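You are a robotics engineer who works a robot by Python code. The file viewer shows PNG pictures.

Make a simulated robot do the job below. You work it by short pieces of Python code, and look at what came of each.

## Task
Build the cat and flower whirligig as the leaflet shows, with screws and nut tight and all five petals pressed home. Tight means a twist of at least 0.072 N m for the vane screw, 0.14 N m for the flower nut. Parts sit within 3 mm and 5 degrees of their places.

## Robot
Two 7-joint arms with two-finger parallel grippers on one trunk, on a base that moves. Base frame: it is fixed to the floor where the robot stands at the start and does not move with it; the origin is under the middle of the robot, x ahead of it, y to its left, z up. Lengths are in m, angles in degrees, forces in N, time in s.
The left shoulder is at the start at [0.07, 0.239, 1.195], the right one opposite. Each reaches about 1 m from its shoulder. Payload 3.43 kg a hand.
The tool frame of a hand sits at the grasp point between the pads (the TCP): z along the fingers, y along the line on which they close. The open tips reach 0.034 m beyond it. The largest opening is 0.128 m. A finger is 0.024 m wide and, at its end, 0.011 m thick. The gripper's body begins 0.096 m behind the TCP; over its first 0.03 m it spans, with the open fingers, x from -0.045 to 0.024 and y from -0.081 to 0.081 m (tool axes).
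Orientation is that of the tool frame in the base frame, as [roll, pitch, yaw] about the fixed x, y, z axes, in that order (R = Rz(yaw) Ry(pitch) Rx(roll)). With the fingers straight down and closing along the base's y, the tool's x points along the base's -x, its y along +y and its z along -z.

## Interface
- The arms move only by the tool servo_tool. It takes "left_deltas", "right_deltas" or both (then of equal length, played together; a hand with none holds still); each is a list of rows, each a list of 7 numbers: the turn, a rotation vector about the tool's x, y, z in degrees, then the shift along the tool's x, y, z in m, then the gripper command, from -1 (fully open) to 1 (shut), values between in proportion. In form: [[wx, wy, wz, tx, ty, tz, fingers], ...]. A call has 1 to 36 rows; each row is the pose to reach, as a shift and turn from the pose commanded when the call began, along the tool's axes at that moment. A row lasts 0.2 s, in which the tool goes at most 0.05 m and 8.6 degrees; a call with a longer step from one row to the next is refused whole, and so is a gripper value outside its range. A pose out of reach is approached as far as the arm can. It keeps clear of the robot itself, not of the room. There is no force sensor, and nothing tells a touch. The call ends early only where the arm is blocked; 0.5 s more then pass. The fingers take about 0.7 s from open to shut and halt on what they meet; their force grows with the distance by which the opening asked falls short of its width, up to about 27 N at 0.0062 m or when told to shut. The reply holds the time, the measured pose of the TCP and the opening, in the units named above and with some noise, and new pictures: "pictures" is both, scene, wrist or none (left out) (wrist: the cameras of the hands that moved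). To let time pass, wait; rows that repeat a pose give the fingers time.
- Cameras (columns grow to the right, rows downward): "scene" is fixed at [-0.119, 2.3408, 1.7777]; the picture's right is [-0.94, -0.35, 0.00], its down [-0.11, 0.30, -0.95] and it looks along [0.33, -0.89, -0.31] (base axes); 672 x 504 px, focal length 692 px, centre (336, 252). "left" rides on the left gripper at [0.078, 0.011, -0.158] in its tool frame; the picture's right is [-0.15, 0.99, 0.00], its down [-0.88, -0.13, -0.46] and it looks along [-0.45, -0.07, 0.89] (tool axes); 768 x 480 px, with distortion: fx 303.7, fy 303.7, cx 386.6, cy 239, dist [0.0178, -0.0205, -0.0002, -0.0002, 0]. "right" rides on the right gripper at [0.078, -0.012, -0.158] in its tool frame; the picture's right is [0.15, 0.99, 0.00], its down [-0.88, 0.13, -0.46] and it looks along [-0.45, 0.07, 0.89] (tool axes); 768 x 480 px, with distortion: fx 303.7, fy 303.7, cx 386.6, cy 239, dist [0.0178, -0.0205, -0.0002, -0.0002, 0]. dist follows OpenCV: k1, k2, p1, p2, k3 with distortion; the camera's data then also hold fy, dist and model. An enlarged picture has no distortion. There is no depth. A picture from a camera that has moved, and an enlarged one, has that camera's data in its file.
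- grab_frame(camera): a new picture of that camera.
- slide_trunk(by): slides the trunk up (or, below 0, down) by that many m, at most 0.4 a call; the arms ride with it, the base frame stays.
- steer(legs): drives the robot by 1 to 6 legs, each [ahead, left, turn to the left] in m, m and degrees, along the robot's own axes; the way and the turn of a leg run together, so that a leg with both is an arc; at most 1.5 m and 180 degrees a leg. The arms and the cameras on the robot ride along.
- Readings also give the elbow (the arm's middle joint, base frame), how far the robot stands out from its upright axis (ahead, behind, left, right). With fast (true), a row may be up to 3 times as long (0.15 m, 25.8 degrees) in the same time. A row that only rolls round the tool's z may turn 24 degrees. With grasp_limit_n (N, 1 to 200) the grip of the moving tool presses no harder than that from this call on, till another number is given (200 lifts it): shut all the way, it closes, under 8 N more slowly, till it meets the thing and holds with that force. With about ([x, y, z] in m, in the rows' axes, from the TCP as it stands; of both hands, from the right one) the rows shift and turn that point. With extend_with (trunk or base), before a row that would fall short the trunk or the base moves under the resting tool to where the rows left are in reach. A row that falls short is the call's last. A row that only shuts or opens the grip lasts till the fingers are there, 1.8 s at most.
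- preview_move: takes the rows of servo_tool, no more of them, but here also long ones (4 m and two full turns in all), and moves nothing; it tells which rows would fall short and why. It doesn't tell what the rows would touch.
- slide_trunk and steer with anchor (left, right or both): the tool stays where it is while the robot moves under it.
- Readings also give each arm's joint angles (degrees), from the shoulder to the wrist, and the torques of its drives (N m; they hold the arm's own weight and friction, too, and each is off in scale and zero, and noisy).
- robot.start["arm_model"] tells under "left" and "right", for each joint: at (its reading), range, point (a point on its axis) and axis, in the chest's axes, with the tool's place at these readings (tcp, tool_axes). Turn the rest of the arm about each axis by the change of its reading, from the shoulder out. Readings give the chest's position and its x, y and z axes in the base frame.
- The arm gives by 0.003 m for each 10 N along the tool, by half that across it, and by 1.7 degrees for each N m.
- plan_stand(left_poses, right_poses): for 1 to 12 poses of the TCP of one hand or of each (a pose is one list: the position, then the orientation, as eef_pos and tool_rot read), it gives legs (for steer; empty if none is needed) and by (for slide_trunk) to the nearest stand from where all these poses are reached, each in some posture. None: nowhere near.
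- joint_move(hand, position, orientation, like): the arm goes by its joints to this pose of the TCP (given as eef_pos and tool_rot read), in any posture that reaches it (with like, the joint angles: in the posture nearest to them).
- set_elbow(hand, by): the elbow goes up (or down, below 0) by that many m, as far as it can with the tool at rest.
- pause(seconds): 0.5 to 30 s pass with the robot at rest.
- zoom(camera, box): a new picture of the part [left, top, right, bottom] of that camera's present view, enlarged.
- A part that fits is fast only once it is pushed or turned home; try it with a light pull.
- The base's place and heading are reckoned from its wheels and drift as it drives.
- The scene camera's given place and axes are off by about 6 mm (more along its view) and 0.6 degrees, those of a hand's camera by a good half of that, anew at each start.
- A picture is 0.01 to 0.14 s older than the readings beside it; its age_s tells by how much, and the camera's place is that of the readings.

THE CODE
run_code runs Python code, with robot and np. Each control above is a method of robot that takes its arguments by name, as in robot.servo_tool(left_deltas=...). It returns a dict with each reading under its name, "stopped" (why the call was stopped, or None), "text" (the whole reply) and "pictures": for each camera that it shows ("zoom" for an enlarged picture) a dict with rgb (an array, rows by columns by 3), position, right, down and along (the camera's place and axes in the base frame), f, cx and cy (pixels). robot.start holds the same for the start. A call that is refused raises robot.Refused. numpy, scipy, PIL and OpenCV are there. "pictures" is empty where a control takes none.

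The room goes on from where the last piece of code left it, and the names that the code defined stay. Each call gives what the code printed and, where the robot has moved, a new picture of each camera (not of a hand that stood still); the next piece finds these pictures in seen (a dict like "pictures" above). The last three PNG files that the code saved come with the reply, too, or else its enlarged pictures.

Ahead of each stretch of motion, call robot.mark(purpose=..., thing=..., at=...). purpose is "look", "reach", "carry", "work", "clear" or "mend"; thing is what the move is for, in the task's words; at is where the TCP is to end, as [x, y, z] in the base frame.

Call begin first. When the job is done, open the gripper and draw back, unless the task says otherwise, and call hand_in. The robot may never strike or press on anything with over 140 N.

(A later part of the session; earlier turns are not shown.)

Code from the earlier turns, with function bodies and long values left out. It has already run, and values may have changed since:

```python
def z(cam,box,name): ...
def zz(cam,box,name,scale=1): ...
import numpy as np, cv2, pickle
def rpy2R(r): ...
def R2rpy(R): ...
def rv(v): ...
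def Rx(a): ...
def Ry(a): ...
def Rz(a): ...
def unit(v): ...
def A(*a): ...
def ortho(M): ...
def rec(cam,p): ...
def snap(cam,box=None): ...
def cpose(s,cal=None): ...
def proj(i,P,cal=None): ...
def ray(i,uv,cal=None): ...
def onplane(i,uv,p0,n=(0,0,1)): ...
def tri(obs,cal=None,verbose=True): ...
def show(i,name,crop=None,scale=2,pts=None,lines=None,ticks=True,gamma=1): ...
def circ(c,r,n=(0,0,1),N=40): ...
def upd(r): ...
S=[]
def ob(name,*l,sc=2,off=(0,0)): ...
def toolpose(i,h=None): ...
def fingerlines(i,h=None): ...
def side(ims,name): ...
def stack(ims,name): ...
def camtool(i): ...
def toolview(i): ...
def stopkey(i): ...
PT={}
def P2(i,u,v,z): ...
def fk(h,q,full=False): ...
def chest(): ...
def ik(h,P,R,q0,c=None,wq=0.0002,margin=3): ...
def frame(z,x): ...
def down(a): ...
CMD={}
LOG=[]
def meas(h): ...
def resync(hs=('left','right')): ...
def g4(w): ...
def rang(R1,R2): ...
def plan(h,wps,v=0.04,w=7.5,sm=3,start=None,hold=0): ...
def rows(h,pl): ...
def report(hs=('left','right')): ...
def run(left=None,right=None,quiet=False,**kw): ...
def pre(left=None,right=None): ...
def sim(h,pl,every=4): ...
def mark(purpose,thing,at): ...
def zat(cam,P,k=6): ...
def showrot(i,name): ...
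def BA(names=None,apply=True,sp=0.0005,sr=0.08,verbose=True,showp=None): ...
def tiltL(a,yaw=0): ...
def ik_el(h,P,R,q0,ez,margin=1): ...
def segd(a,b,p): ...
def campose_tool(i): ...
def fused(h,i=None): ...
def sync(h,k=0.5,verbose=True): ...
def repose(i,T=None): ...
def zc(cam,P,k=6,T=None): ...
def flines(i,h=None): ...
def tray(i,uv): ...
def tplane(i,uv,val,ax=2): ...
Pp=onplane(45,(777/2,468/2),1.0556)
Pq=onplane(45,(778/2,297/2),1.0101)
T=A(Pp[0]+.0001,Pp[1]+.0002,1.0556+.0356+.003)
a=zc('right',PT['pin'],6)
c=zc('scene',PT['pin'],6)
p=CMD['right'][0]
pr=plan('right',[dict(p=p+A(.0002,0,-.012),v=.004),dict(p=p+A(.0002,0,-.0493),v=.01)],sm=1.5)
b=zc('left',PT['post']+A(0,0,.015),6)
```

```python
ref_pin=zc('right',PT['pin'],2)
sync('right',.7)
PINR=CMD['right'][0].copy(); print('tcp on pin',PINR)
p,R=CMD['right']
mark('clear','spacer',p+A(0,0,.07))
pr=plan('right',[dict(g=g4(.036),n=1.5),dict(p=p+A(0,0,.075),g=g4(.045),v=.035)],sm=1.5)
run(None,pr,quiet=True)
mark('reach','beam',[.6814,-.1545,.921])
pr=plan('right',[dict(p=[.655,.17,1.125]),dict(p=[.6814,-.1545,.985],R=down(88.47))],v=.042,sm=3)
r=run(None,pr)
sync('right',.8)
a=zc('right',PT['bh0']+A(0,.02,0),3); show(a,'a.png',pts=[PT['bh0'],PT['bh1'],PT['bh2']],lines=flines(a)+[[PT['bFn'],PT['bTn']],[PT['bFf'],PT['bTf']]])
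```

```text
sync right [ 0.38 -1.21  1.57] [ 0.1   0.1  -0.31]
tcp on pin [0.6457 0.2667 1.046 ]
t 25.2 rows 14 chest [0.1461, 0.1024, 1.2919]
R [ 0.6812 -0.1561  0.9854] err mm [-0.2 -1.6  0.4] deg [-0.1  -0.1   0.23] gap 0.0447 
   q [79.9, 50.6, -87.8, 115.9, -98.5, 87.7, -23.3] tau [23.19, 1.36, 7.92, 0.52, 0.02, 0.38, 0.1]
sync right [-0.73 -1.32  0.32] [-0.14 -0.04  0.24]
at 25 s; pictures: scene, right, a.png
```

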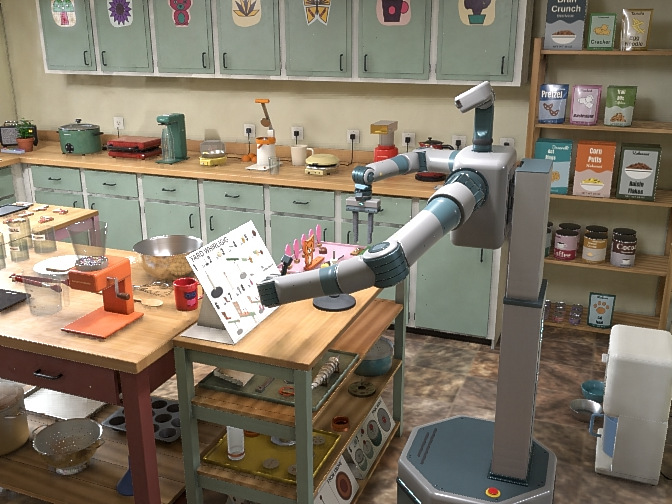

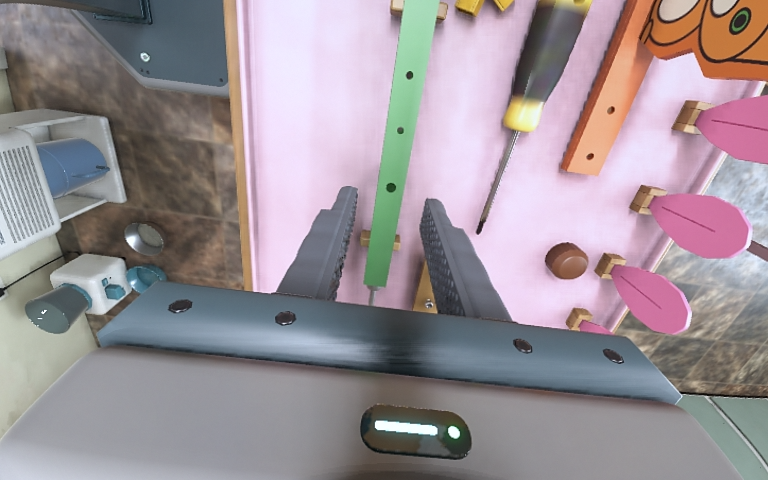

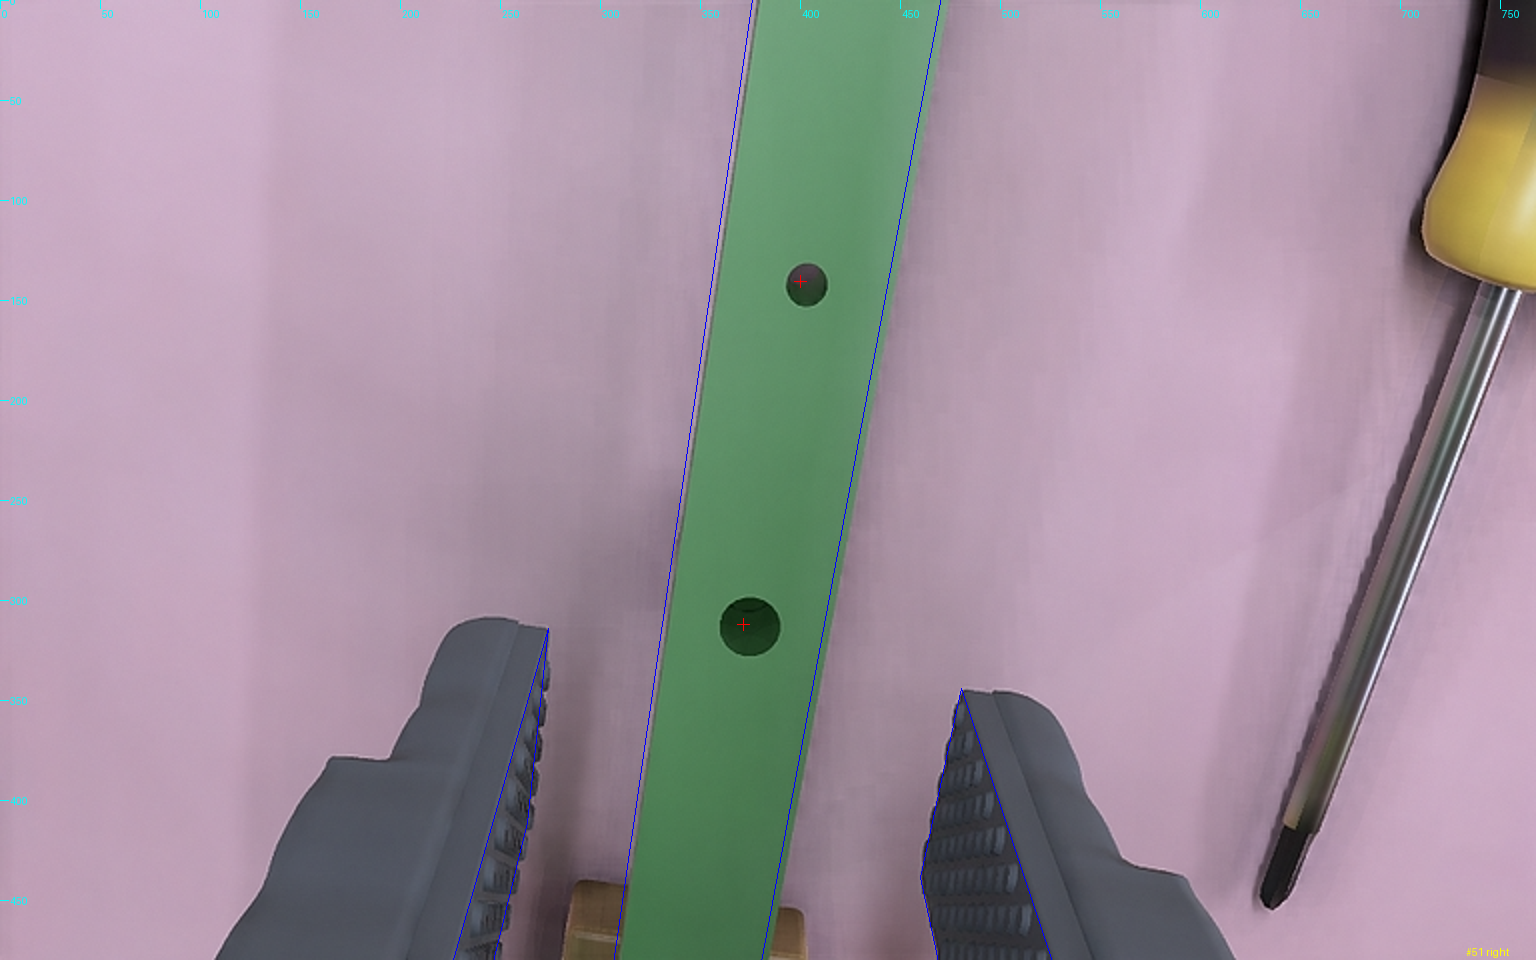

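```python
v_nut=repose(snap('right',[520,225,700,337])); v_pet3=repose(snap('right',[615,175,768,270])); v_pet2=repose(snap('right',[640,90,768,170]))
H=onplane(51,(750/2,627/2),.9058); H1=onplane(51,(807/2,285/2),.9058); print(H,H1,np.degrees(np.arctan2(*(H1-H)[[1,0]])), 'hole dia',np.linalg.norm(onplane(51,(719/2,627/2),.9058)-onplane(51,(781/2,627/2),.9058)),np.linalg.norm(onplane(51,(786/2,285/2),.9058)-onplane(51,(828/2,285/2),.9058)))
T=A(H[0],H[1],.9205)
pr=plan('right',[dict(p=T,R=down(88.47),g=g4(.036))],v=.02,sm=2); pr+=[(T,down(88.47),1.0)]
r=run(None,pr,grasp_limit_n=200)
sync('right',0)
a=zc('right',H+A(0,.02,0),3); show(a,'a.png',pts=[H,H1],lines=flines(a))
```

```text
[ 0.6823 -0.1548  0.9058] [ 0.6835 -0.1099  0.9058] 88.46996560114933 hole dia 0.008450527706220068 0.005255449589799972
t 27.2 rows 7 chest [0.1461, 0.1023, 1.292]
R [ 0.6826 -0.1536  0.9214] err mm [0.3 1.2 0.9] deg [ 0.1  -0.   -0.07] gap 0.0218 
   q [73.9, 49.3, -89.8, 112.7, -104.4, 82.8, -24.1] tau [22.75, 2.98, 7.75, 2.26, 0.28, 0.22, 0.0]
sync right [-0.12  1.42  0.67] [ 0.06  0.04 -0.01]
at 27 s; pictures: scene, right, a.png
```

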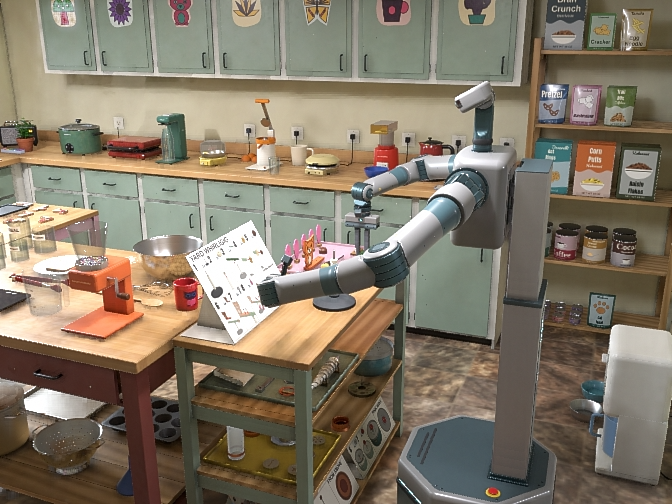

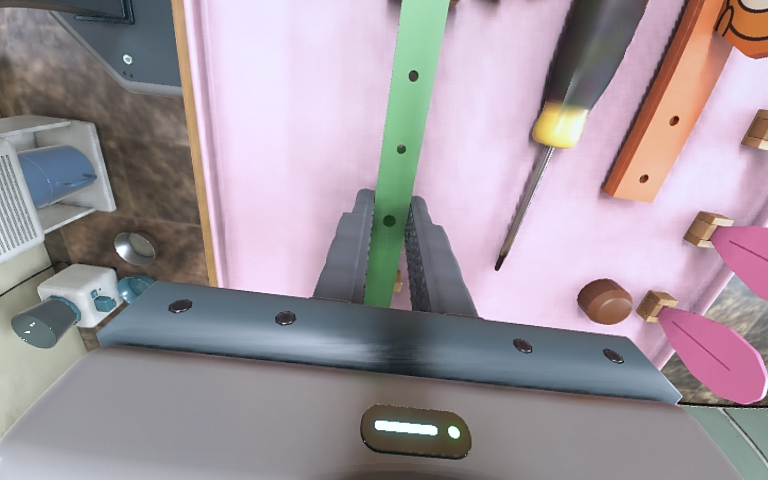

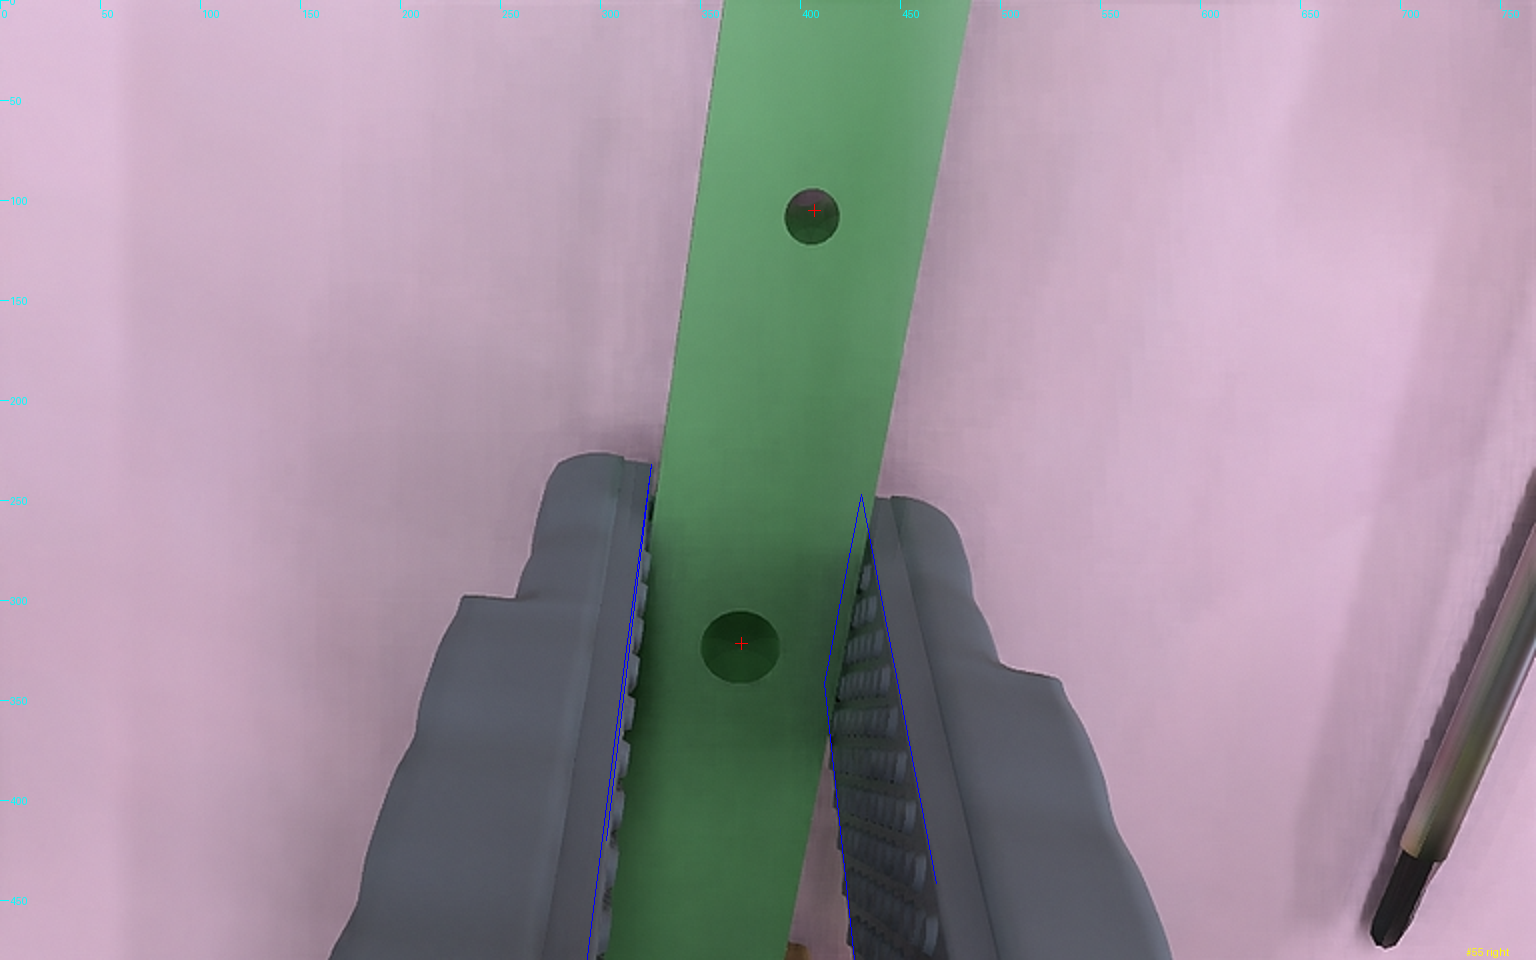

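```python
bh_t=tplane(55,(740/2,647/2),.015); print(bh_t,tplane(55,(812/2,216/2),.015))
sync('right',.4)
p,R=CMD['right']
T=A(.6452,.2667,1.122)
mark('carry','beam',[.6455,.267,1.075])
pr=plan('right',[dict(p=p+A(0,0,.05),v=.02),dict(p=[.66,.02,1.13],R=down(90)),dict(p=T)],v=.036,sm=3)
r=run(None,pr)
sync('right',.7)
a=zc('right',PT['pin'],2); show(a,'a.png',lines=[circ([.6455,.267,.874],.074)])
show(ref_pin,'b.png',lines=[circ([.6455,.267,.874],.074)])
c=zc('scene',PT['pin'],6); show(c,'c.png',crop=[236,140,436,290],scale=6)
```

```text
[-0.0005 -0.0001  0.015 ] [ 0.0443 -0.0002  0.015 ]
sync right [-0.12  1.42  0.67] [ 0.06  0.04 -0.01]
t 31.4 rows 19 chest [0.1468, 0.1053, 1.2925]
R [0.6455 0.2676 1.1234] err mm [0.3 0.9 1.4] deg [-0.3  0.  -0.3] gap 0.0 
   q [93.5, -4.5, -83.5, 89.9, -86.8, 96.3, 5.2] tau [27.57, 0.77, 9.54, 0.39, 0.05, 0.31, 0.04]
sync right [0.92 0.65 0.82] [-0.27 -0.03 -0.28]
at 31 s; pictures: scene, right, a.png, b.png, c.png
```

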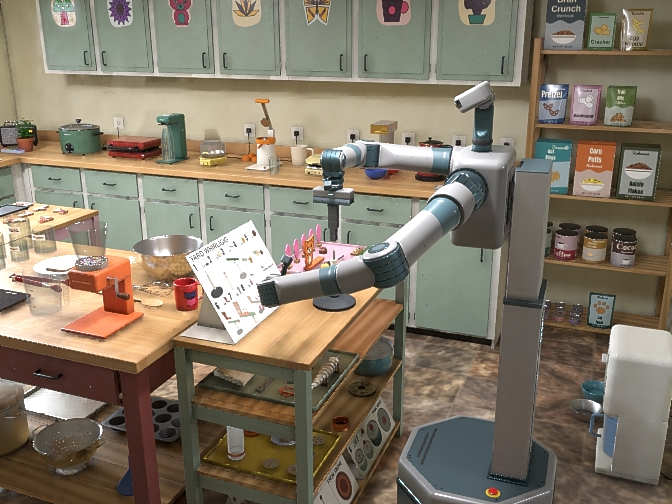

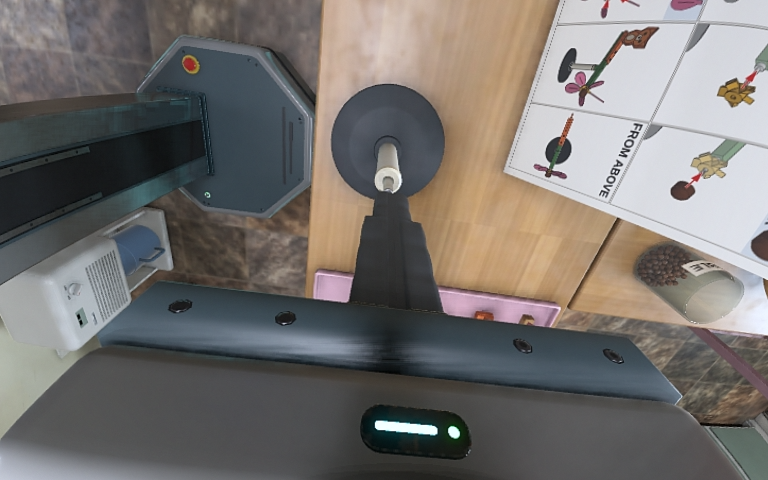

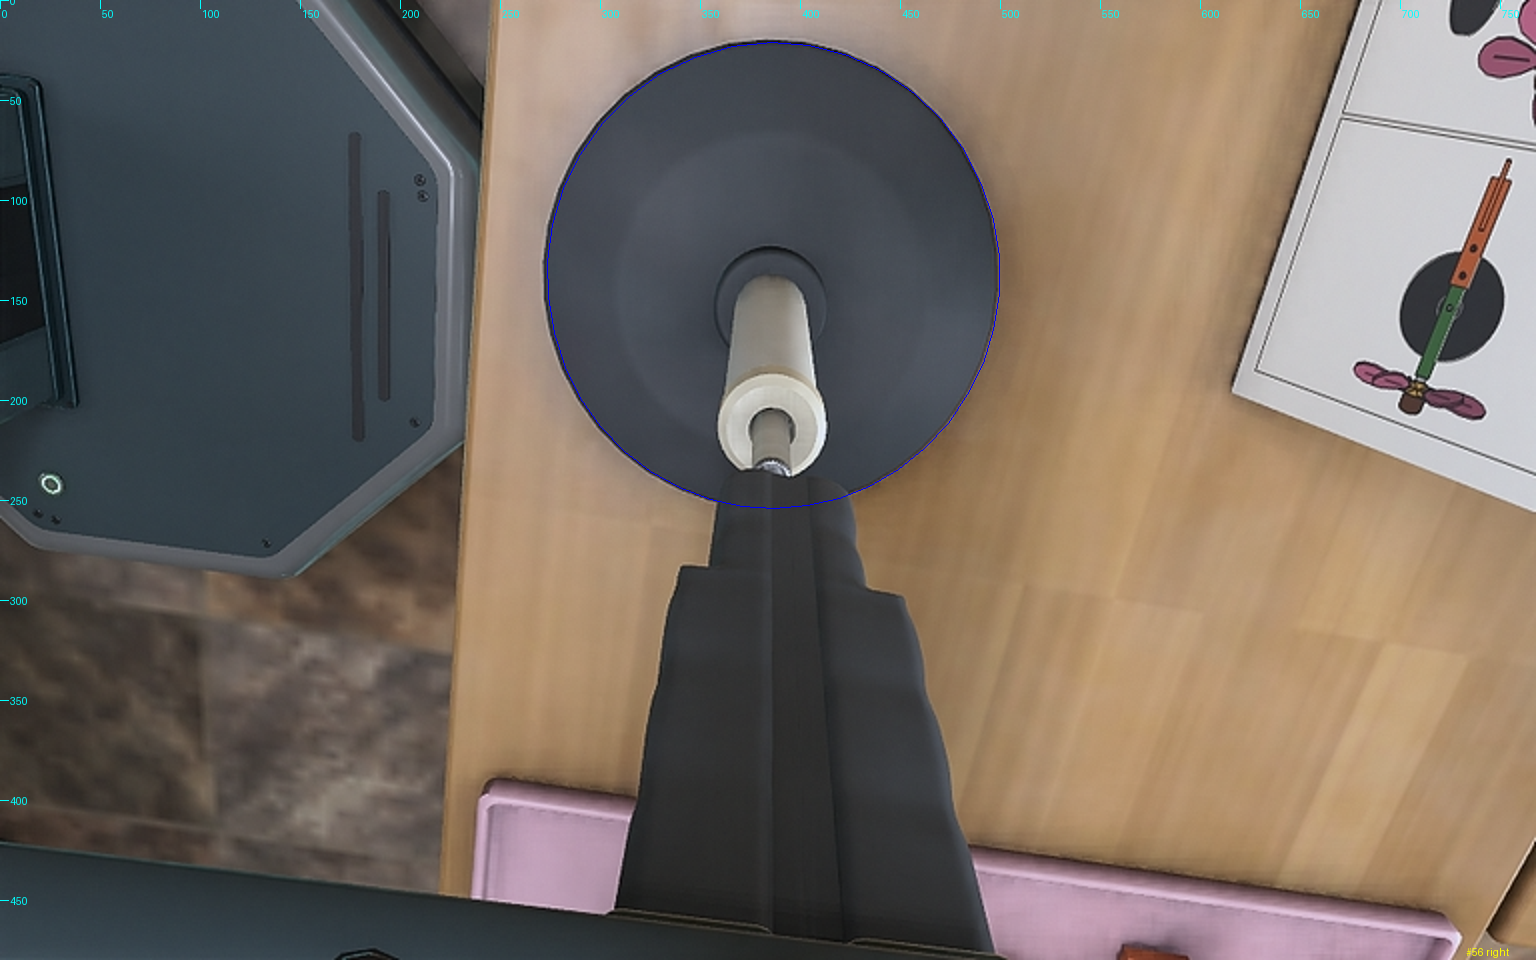

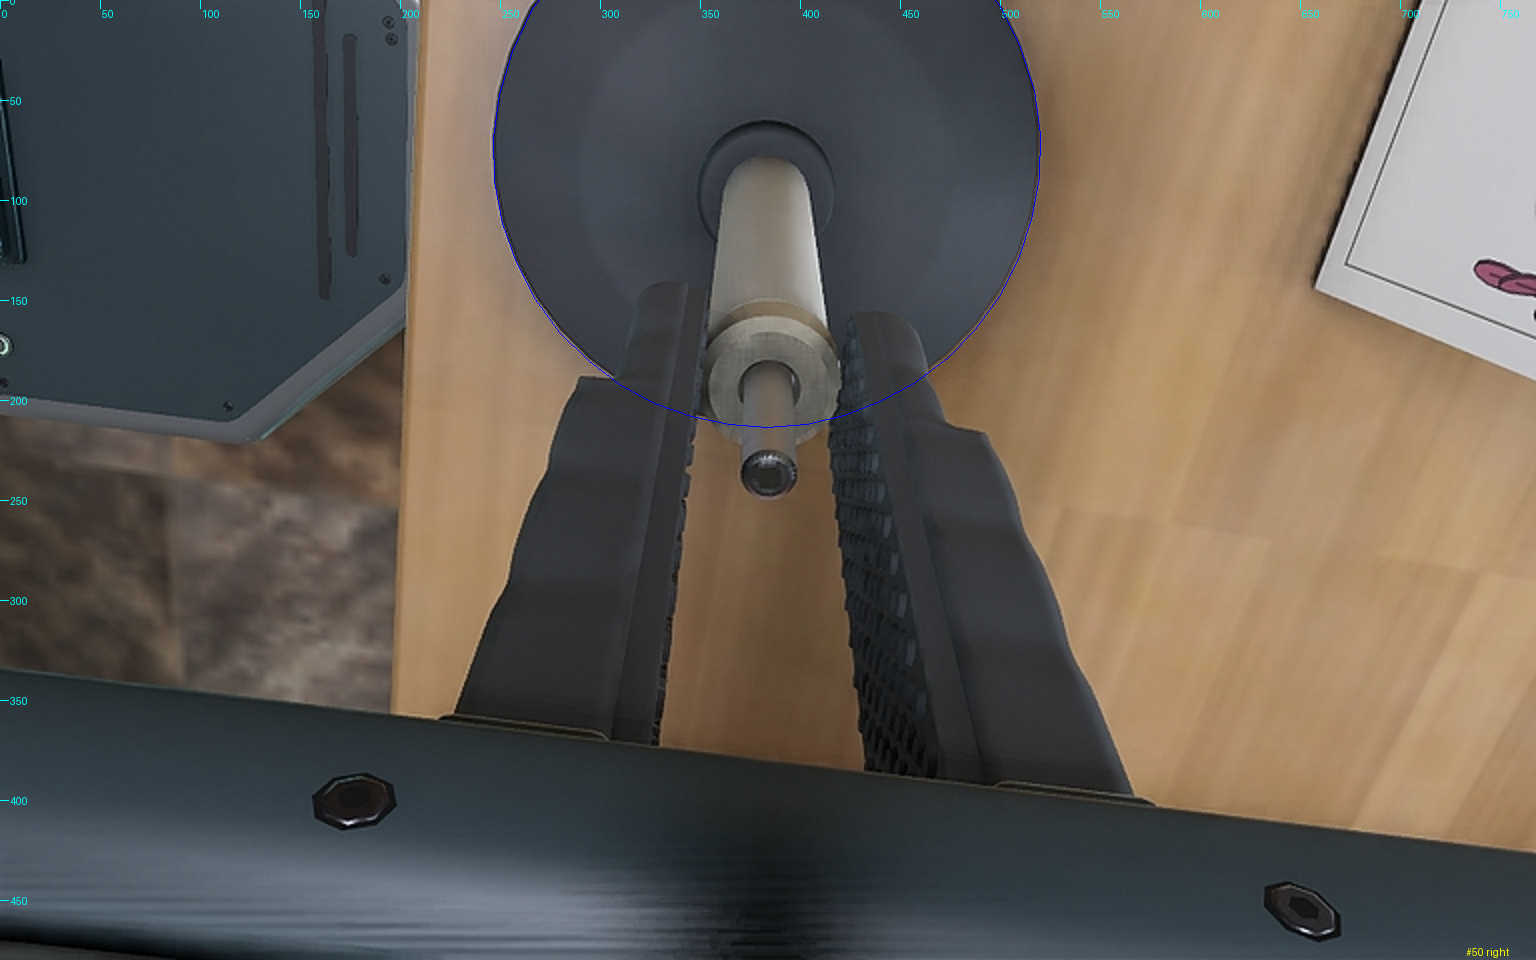

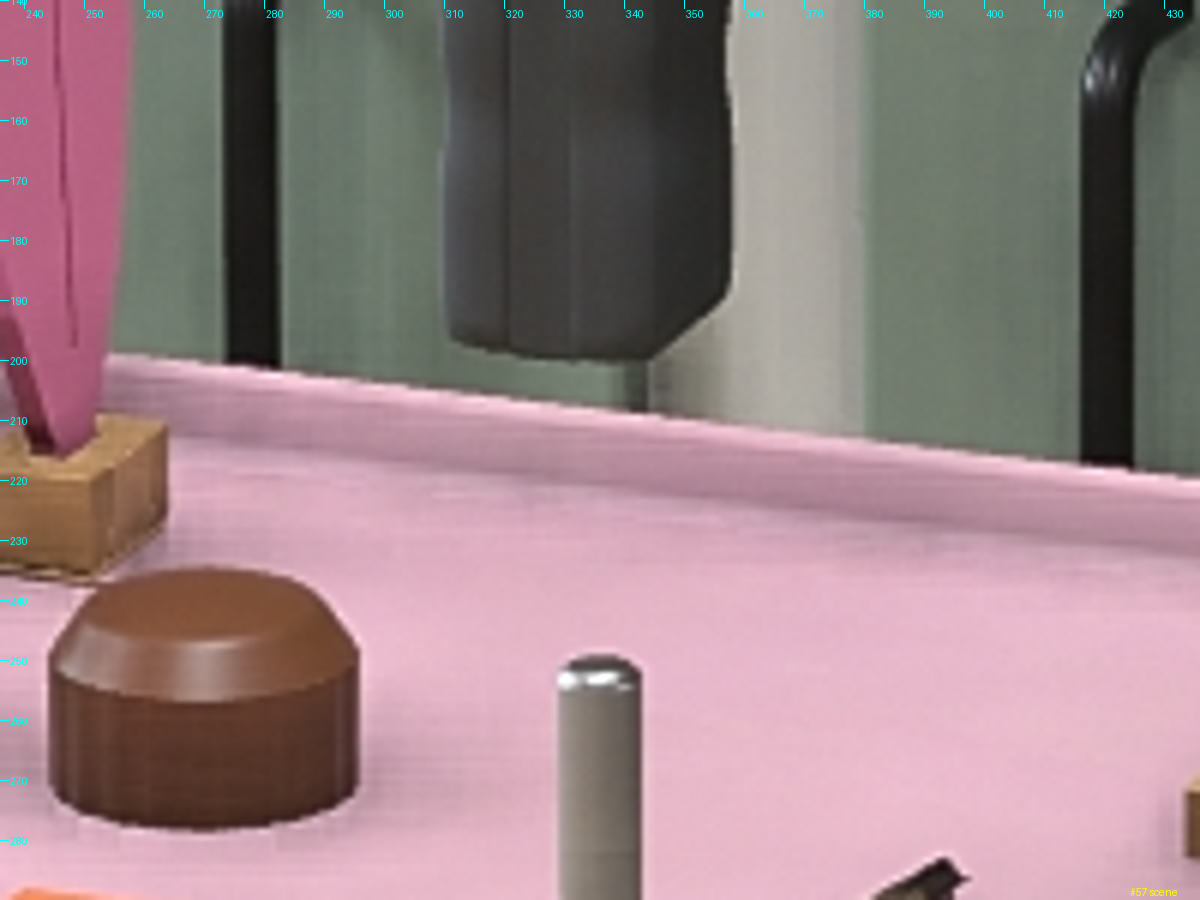

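```python
a=snap('scene',[276,215,412,317]); show(a,'a.png')
b=snap('left',[245,85,455,216]); show(b,'b.png')
print(r['text']); print(LOG[-2][0])
```

```text
t: 31.4
left_eef_pos: [0.6453, 0.5217, 1.0424]
left_tool_rot: [-178.0, -79.9, -91.9]
left_finger_gap: 0.0498
left_joint angles: [44.2, 74.4, -62.9, 80.9, 163.3, -81.9, 71.6]
left_joint torques: [12.54, 14.24, 7.44, 2.1, 1.09, -0.26, 0.11]
left_elbow: [0.3195, 0.7481, 1.2027]
right_eef_pos: [0.6455, 0.2676, 1.1234]
right_tool_rot: [180.0, 0.3, 89.7]
right_finger_gap: 0.0
right_joint angles: [93.5, -4.5, -83.5, 89.9, -86.8, 96.3, 5.2]
right_joint torques: [27.57, 0.77, 9.54, 0.39, 0.05, 0.31, 0.04]
right_elbow: [0.6364, -0.0694, 1.3252]
right joints allow a turn about the tool's z of: [170.0, -170.0]
trunk travel left (down, up): [-0.772, 0.168]
robot x, y, heading: [0.1454, 0.1034, -0.1]
stands out: [0.576, 0.299, 0.728, 0.3]
chest position: [0.1468, 0.1053, 1.2925]
chest axes: [[1.0, 0.0016, -0.0037], [-0.0016, 1.0, -0.0028], [0.0036, 0.0029, 1.0]]
{'stopped': None, 't': 27.2, 'left_eef_pos': [0.6452, 0.5216, 1.0424], 'left_tool_rot': [-178.0, -80.0, -91.9], 'left_finger_gap': 0.0498, 'left_joint angles': [44.2, 74.3, -62.9, 80.5, 163.3, -82.3, 71.5], 'left_joint torques': [11.05, 13.07, 7.37, 2.02, 1.19, -0.05, 0.19], 'left_elbow': [0.3208, 0.7463, 1.2003], 'right_eef_pos': [0.6826, -0.1536, 0.9214], 'right_tool_rot': [-180.0, -0.1, 88.4], 'right_finger_gap': 0.0218, 'right_joint angles': [73.9, 49.3, -89.8, 112.7, -104.4, 82.8, -24.1], 'right_joint torques': [22.75, 2.98, 7.75, 2.26, 0.28, 0.22, 0.0], 'right_elbow': [0.5054, -0.4414, 1.2071], 'trunk travel left (down, up)': [-0.772, 0.168], 'robot x, y, heading': [0.1454, 0.1034, -0.1], 'stands out': [0.605, 0.299, 0.726, 0.612], 'chest position': [0.1461, 0.1023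, 1.292], 'chest axes': [[1.0, 0.0016, -0.0034], [-0.0016, 1.0, -0.0009], [0.0034, 0.0009, 1.0]], "left joints allow a turn about the tool's z of": [280.0, -100.0], "right joints allow a turn about the tool's z of": [200.0, -150.0]}
at 31 s; pictures: a.png, b.png
```

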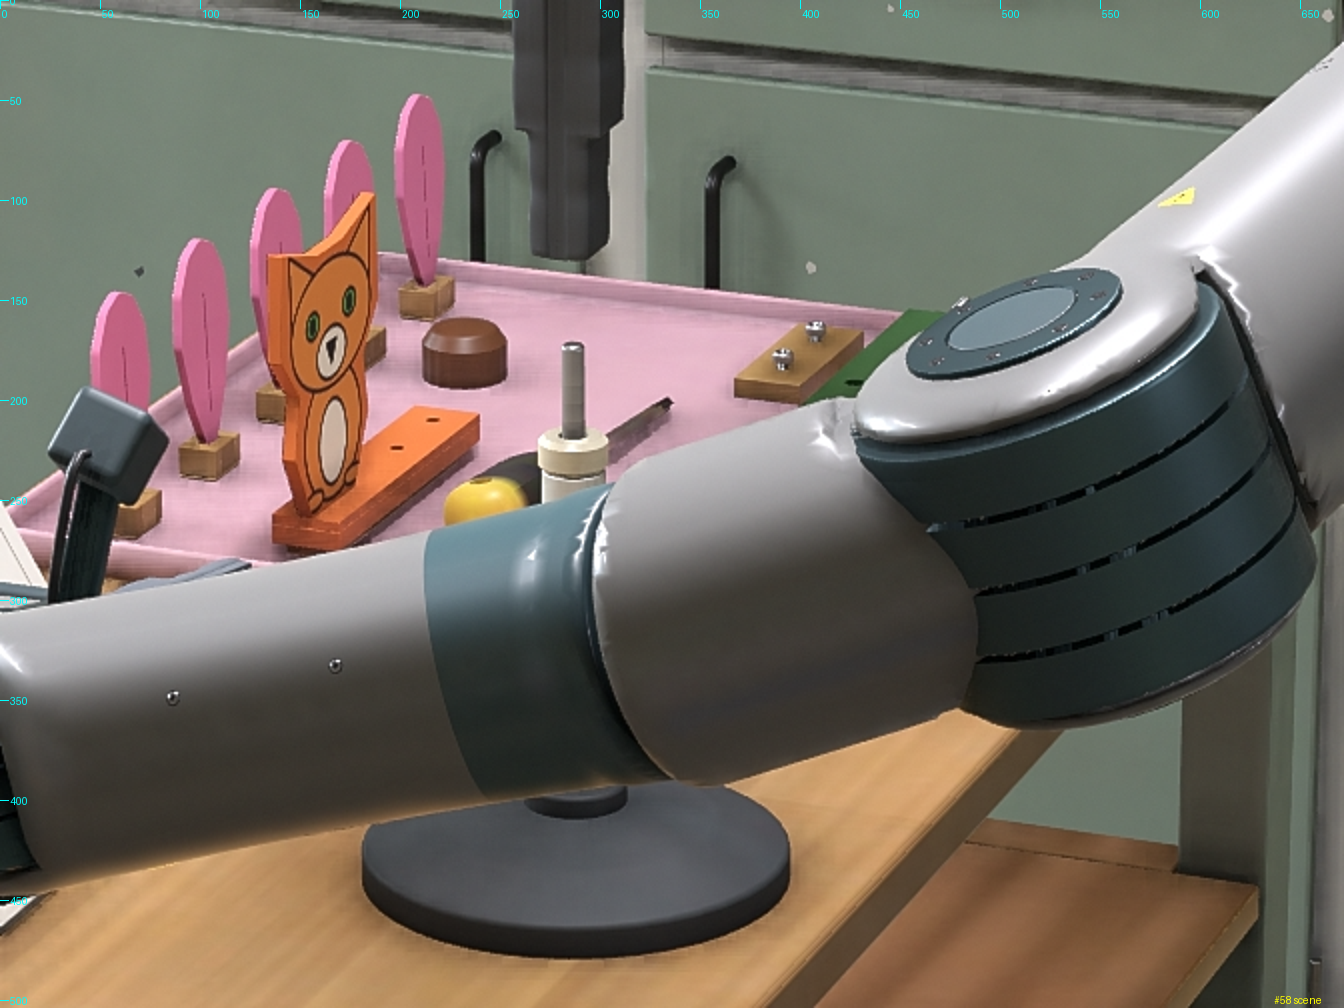

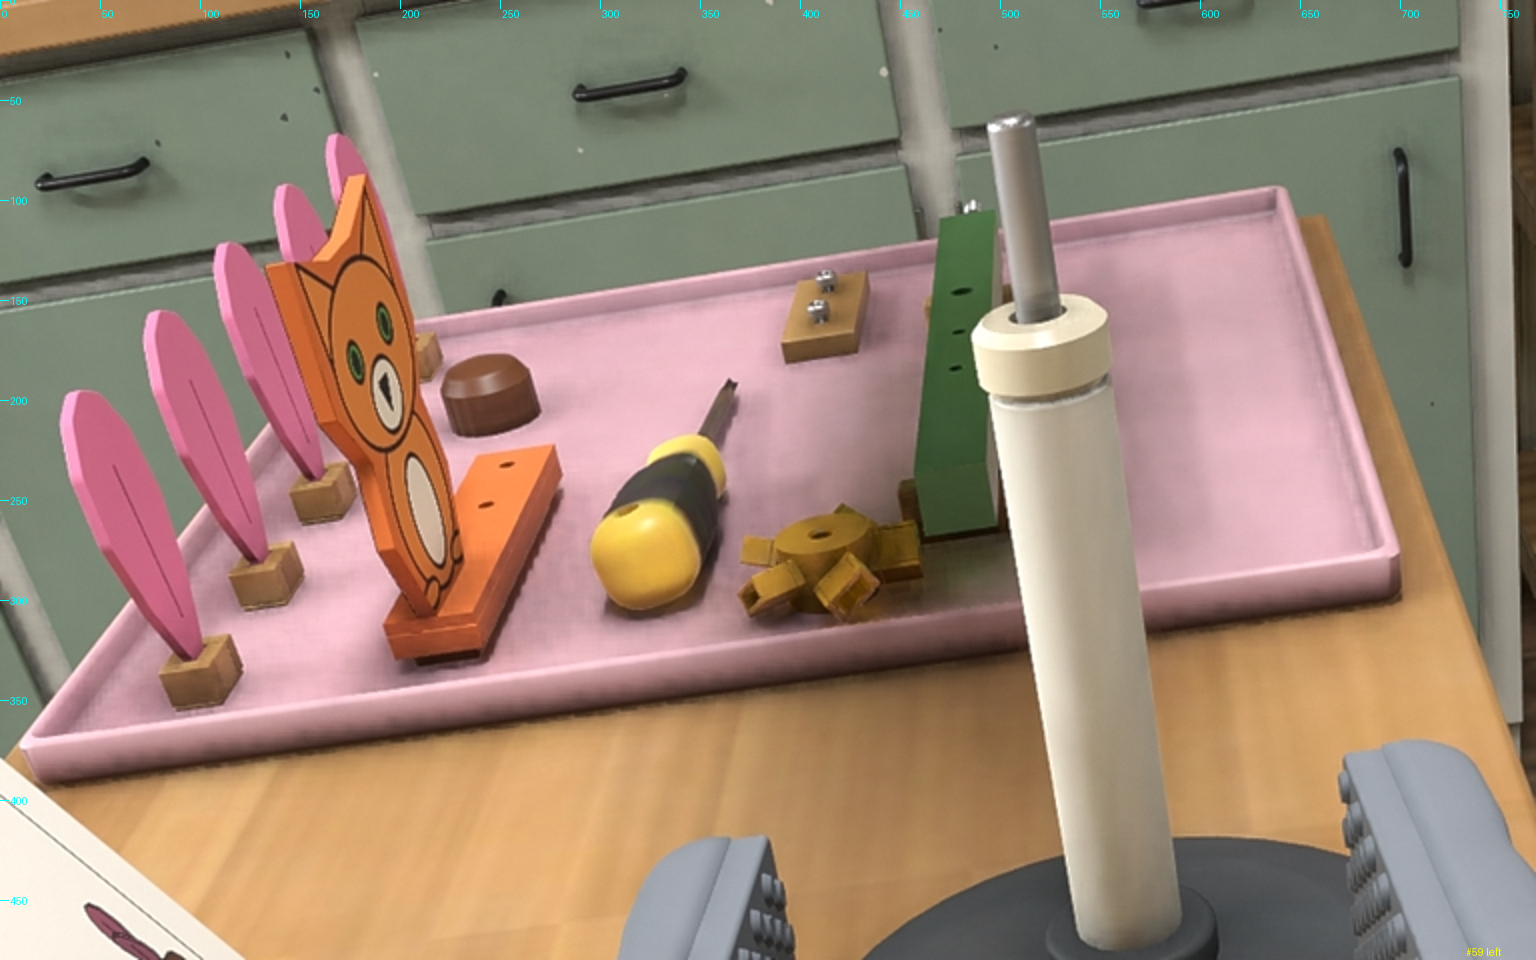

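```python
a=snap('left',[330,95,458,175]); print(S[a]['pos'],S[42]['pos'],S[49]['pos'])
ims=[]
for i,c in((42,[120,0,360,280]),(a,[120,150,360,430])):
    ims.append(show(i,None,crop=c,scale=3.2))
side(ims,'a.png')
show(55,'b.png',crop=[220,200,560,420],scale=4.5,gamma=.6)
```

```text
[0.6316 0.6629 1.1465] [0.6344 0.6625 1.1476] [0.6337 0.6633 1.1476]
at 31 s; pictures: a.png, b.png
```

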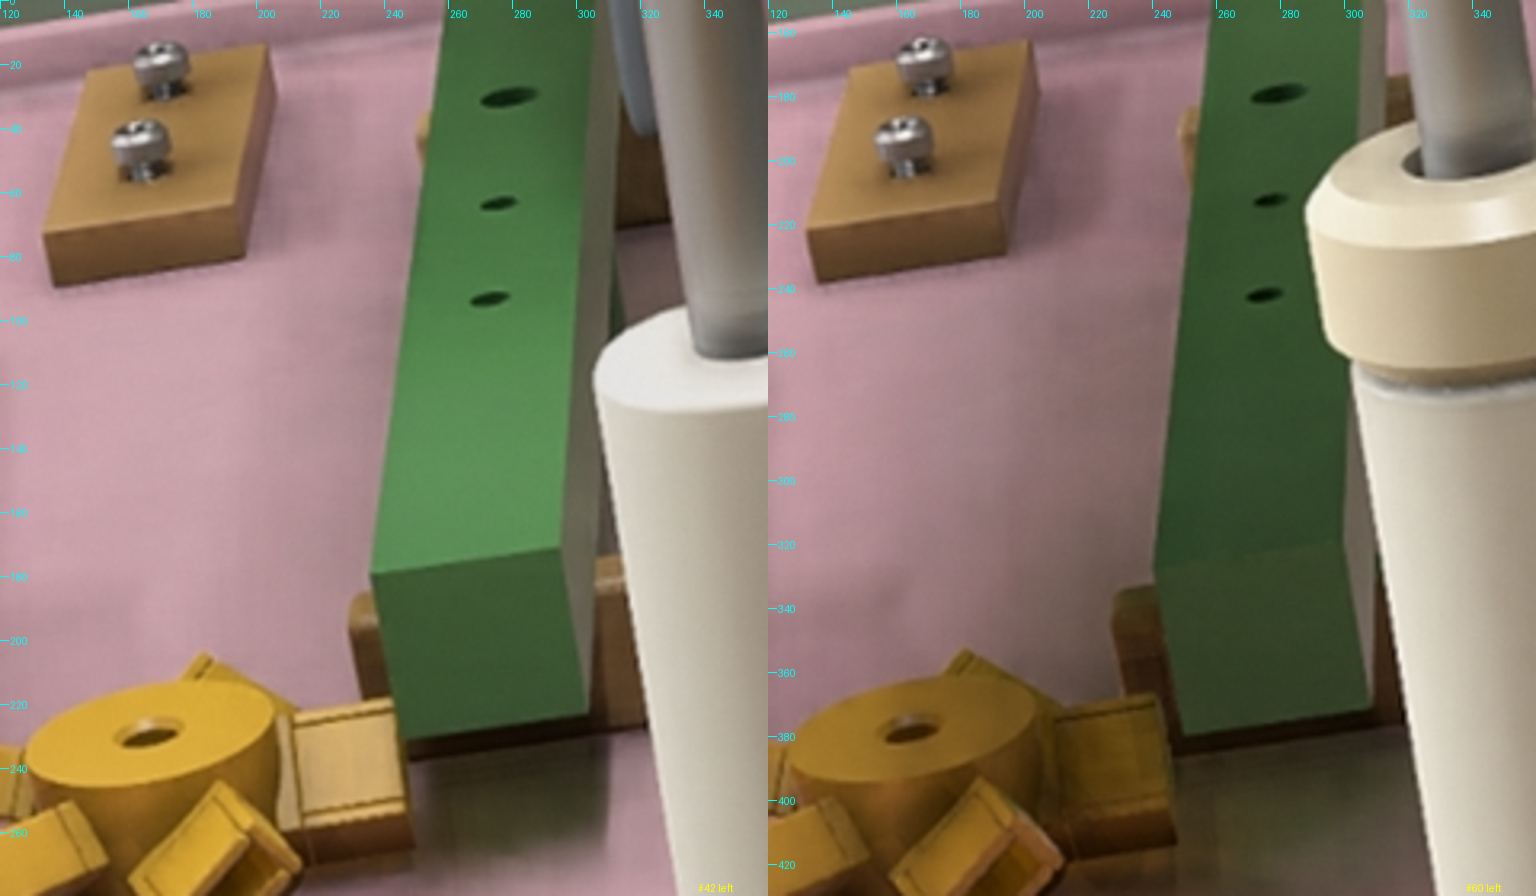

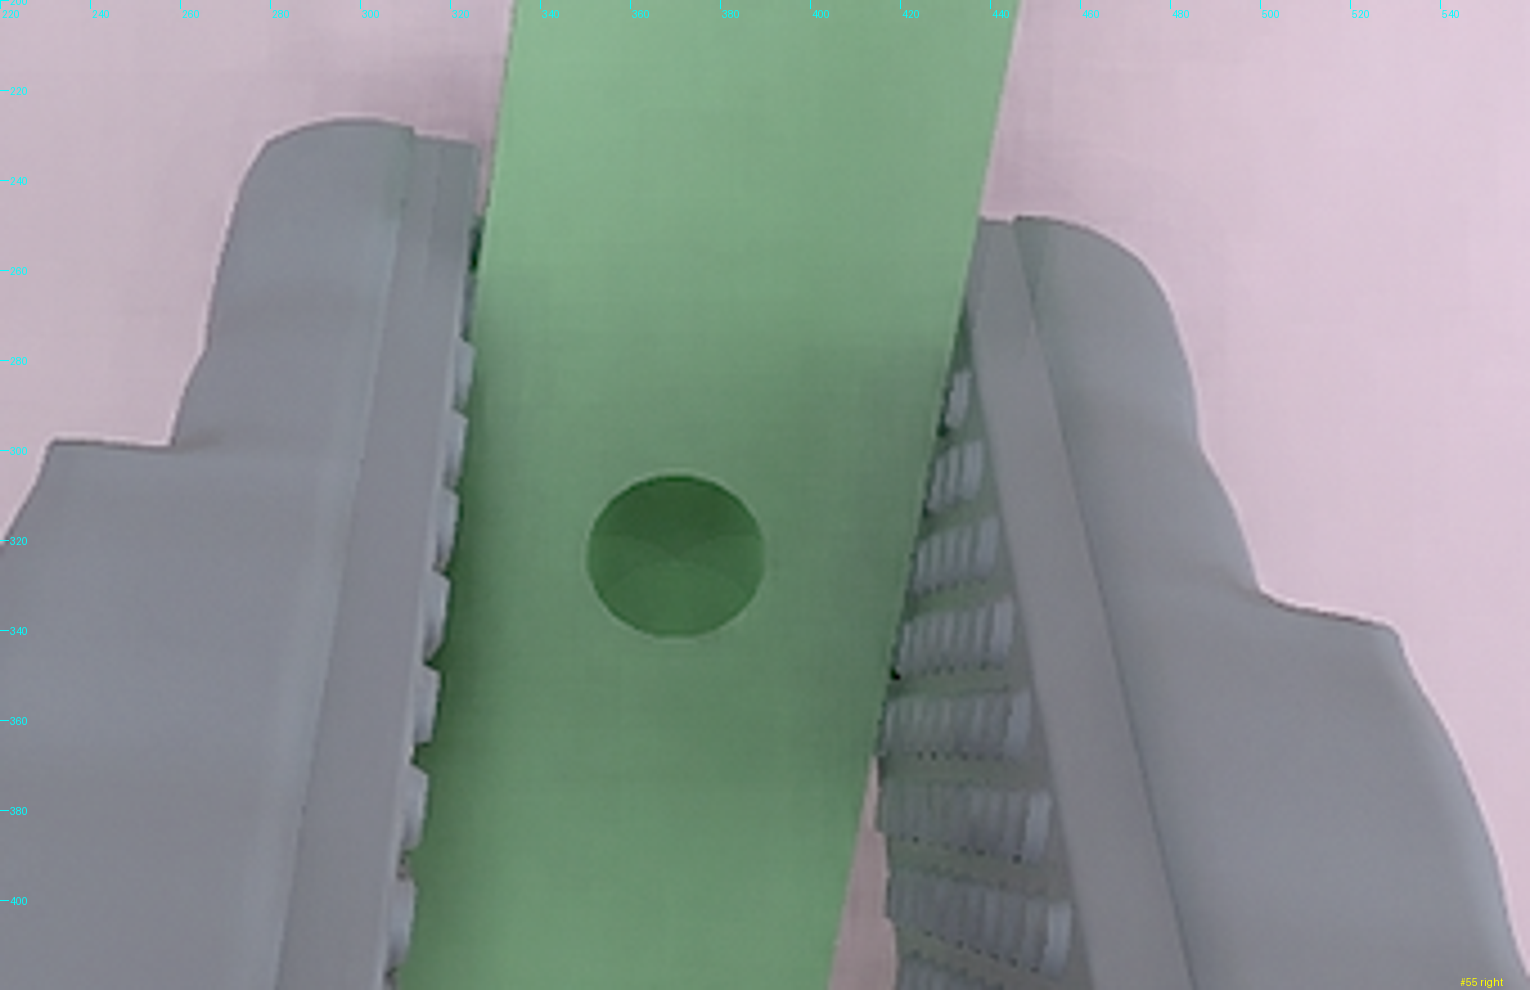

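```python
mark('mend','beam',[.682,-.133,.92])
pr=plan('right',[dict(p=[.655,.17,1.125],g=g4(.045)),dict(p=[.6815,-.133,.975],R=down(89.0))],v=.042,sm=3)
r=run(None,pr)
sync('right',.8)
a=zc('right',PT['bh0']+A(0,.03,0),3); show(a,'a.png',pts=[H,H1],lines=flines(a))
```

```text
t 34.6 rows 14 chest [0.1467, 0.1026, 1.2911]
R [ 0.6829 -0.133   0.9739] err mm [ 1.4  0.  -1.1] deg [ 0.3 -0.1  0.2] gap 0.0451 
   q [80.6, 47.9, -90.2, 115.2, -98.9, 85.8, -21.4] tau [24.26, 2.05, 7.84, 1.14, 0.11, 0.37, -0.04]
sync right [ 0.59 -0.05 -1.45] [ 0.27 -0.08  0.24]
at 35 s; pictures: scene, right, a.png
```

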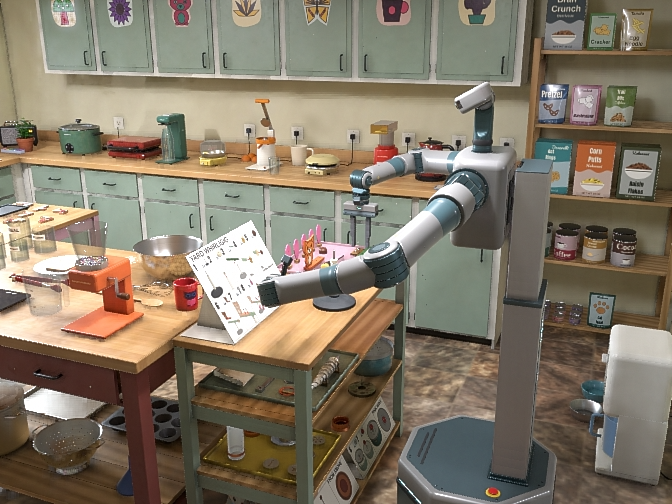

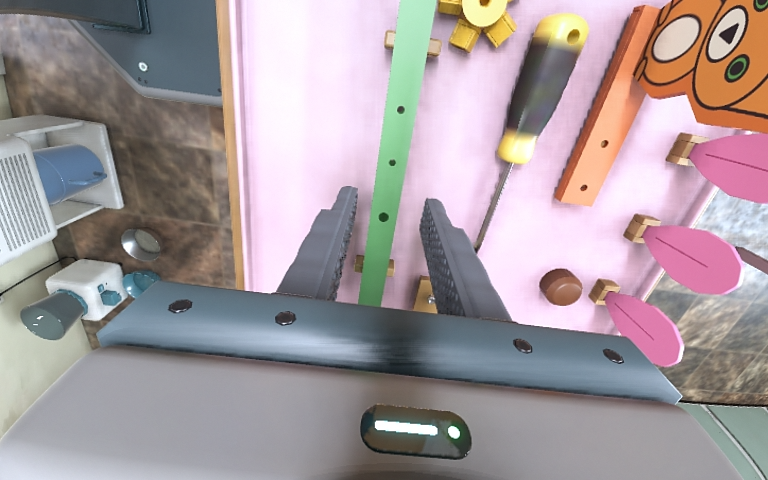

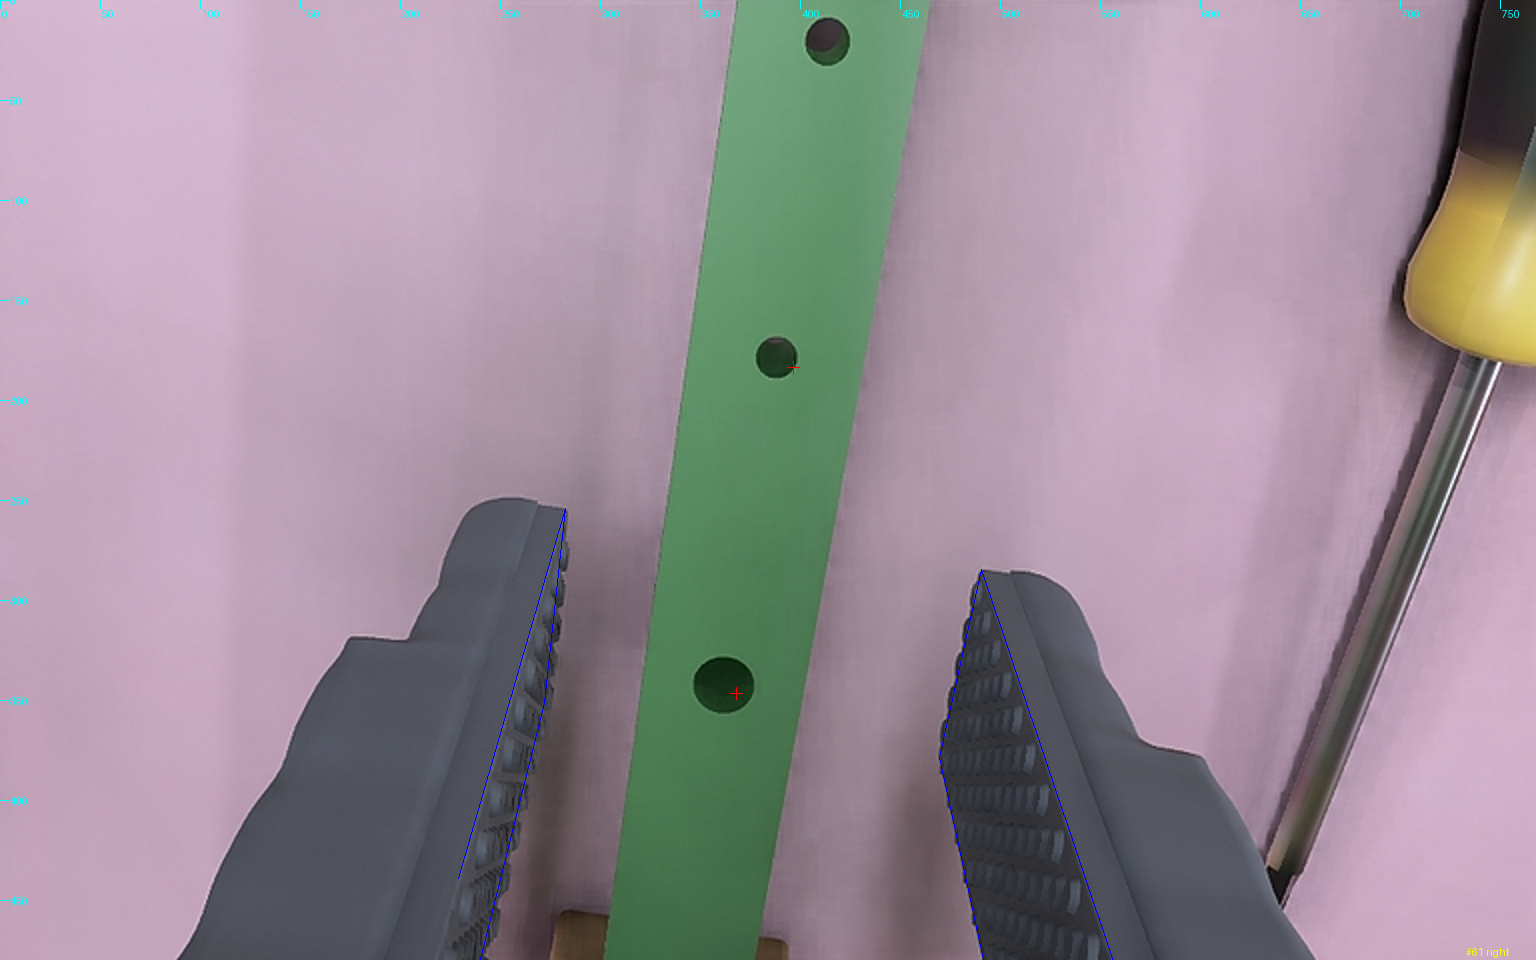

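```python
H=onplane(61,(724/2,685/2),.9058); H2=onplane(61,(827/2,41/2),.9058); az=np.degrees(np.arctan2(*(H2-H)[[1,0]])); print(H,H2,az,np.linalg.norm(H2-H))
T=H+.024*unit(H2-H); T[2]=.913
pr=plan('right',[dict(p=T,R=down(az),g=g4(.034))],v=.02,sm=2); pr+=[(T,down(az),1.0)]*4
r=run(None,pr)
print(r['text'])
a=zc('right',T,4); show(a,'a.png',pts=[H,H2],lines=flines(a))
```

```text
[ 0.6804 -0.1538  0.9058] [ 0.6817 -0.072   0.9058] 89.12177376070981 0.08184663801785654
t 37.1 rows 9 chest [0.1468, 0.1026, 1.2911]
R [ 0.6816 -0.1288  0.9149] err mm [0.8 1.  1.9] deg [ 0.1   0.2  -0.42] gap 0.0214 
   q [75.1, 46.3, -92.3, 112.4, -104.6, 81.9, -21.3] tau [24.83, 2.47, 9.4, 2.03, 0.13, 0.29, -0.01]
t: 37.1
left_eef_pos: [0.6453, 0.5217, 1.0424]
left_tool_rot: [-178.0, -80.1, -91.8]
left_finger_gap: 0.0498
left_joint angles: [44.3, 74.5, -62.8, 80.6, 163.4, -82.3, 71.7]
left_joint torques: [13.05, 14.21, 6.8, 1.6, 1.09, -0.13, 0.28]
left_elbow: [0.3202, 0.7509, 1.1967]
right_eef_pos: [0.6816, -0.1288, 0.9149]
right_tool_rot: [-179.8, -0.1, 88.7]
right_finger_gap: 0.0214
right_joint angles: [75.1, 46.3, -92.3, 112.4, -104.6, 81.9, -21.3]
right_joint torques: [24.83, 2.47, 9.4, 2.03, 0.13, 0.29, -0.01]
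right_elbow: [0.5214, -0.4227, 1.2051]
right joints allow a turn about the tool's z of: [200.0, -150.0]
trunk travel left (down, up): [-0.772, 0.168]
robot x, y, heading: [0.1454, 0.1034, -0.1]
stands out: [0.605, 0.299, 0.726, 0.596]
chest position: [0.1468, 0.1026, 1.2911]
chest axes: [[1.0, 0.0016, -0.0035], [-0.0016, 1.0, -0.001], [0.0035, 0.001, 1.0]]
at 37 s; pictures: scene, right, a.png
```

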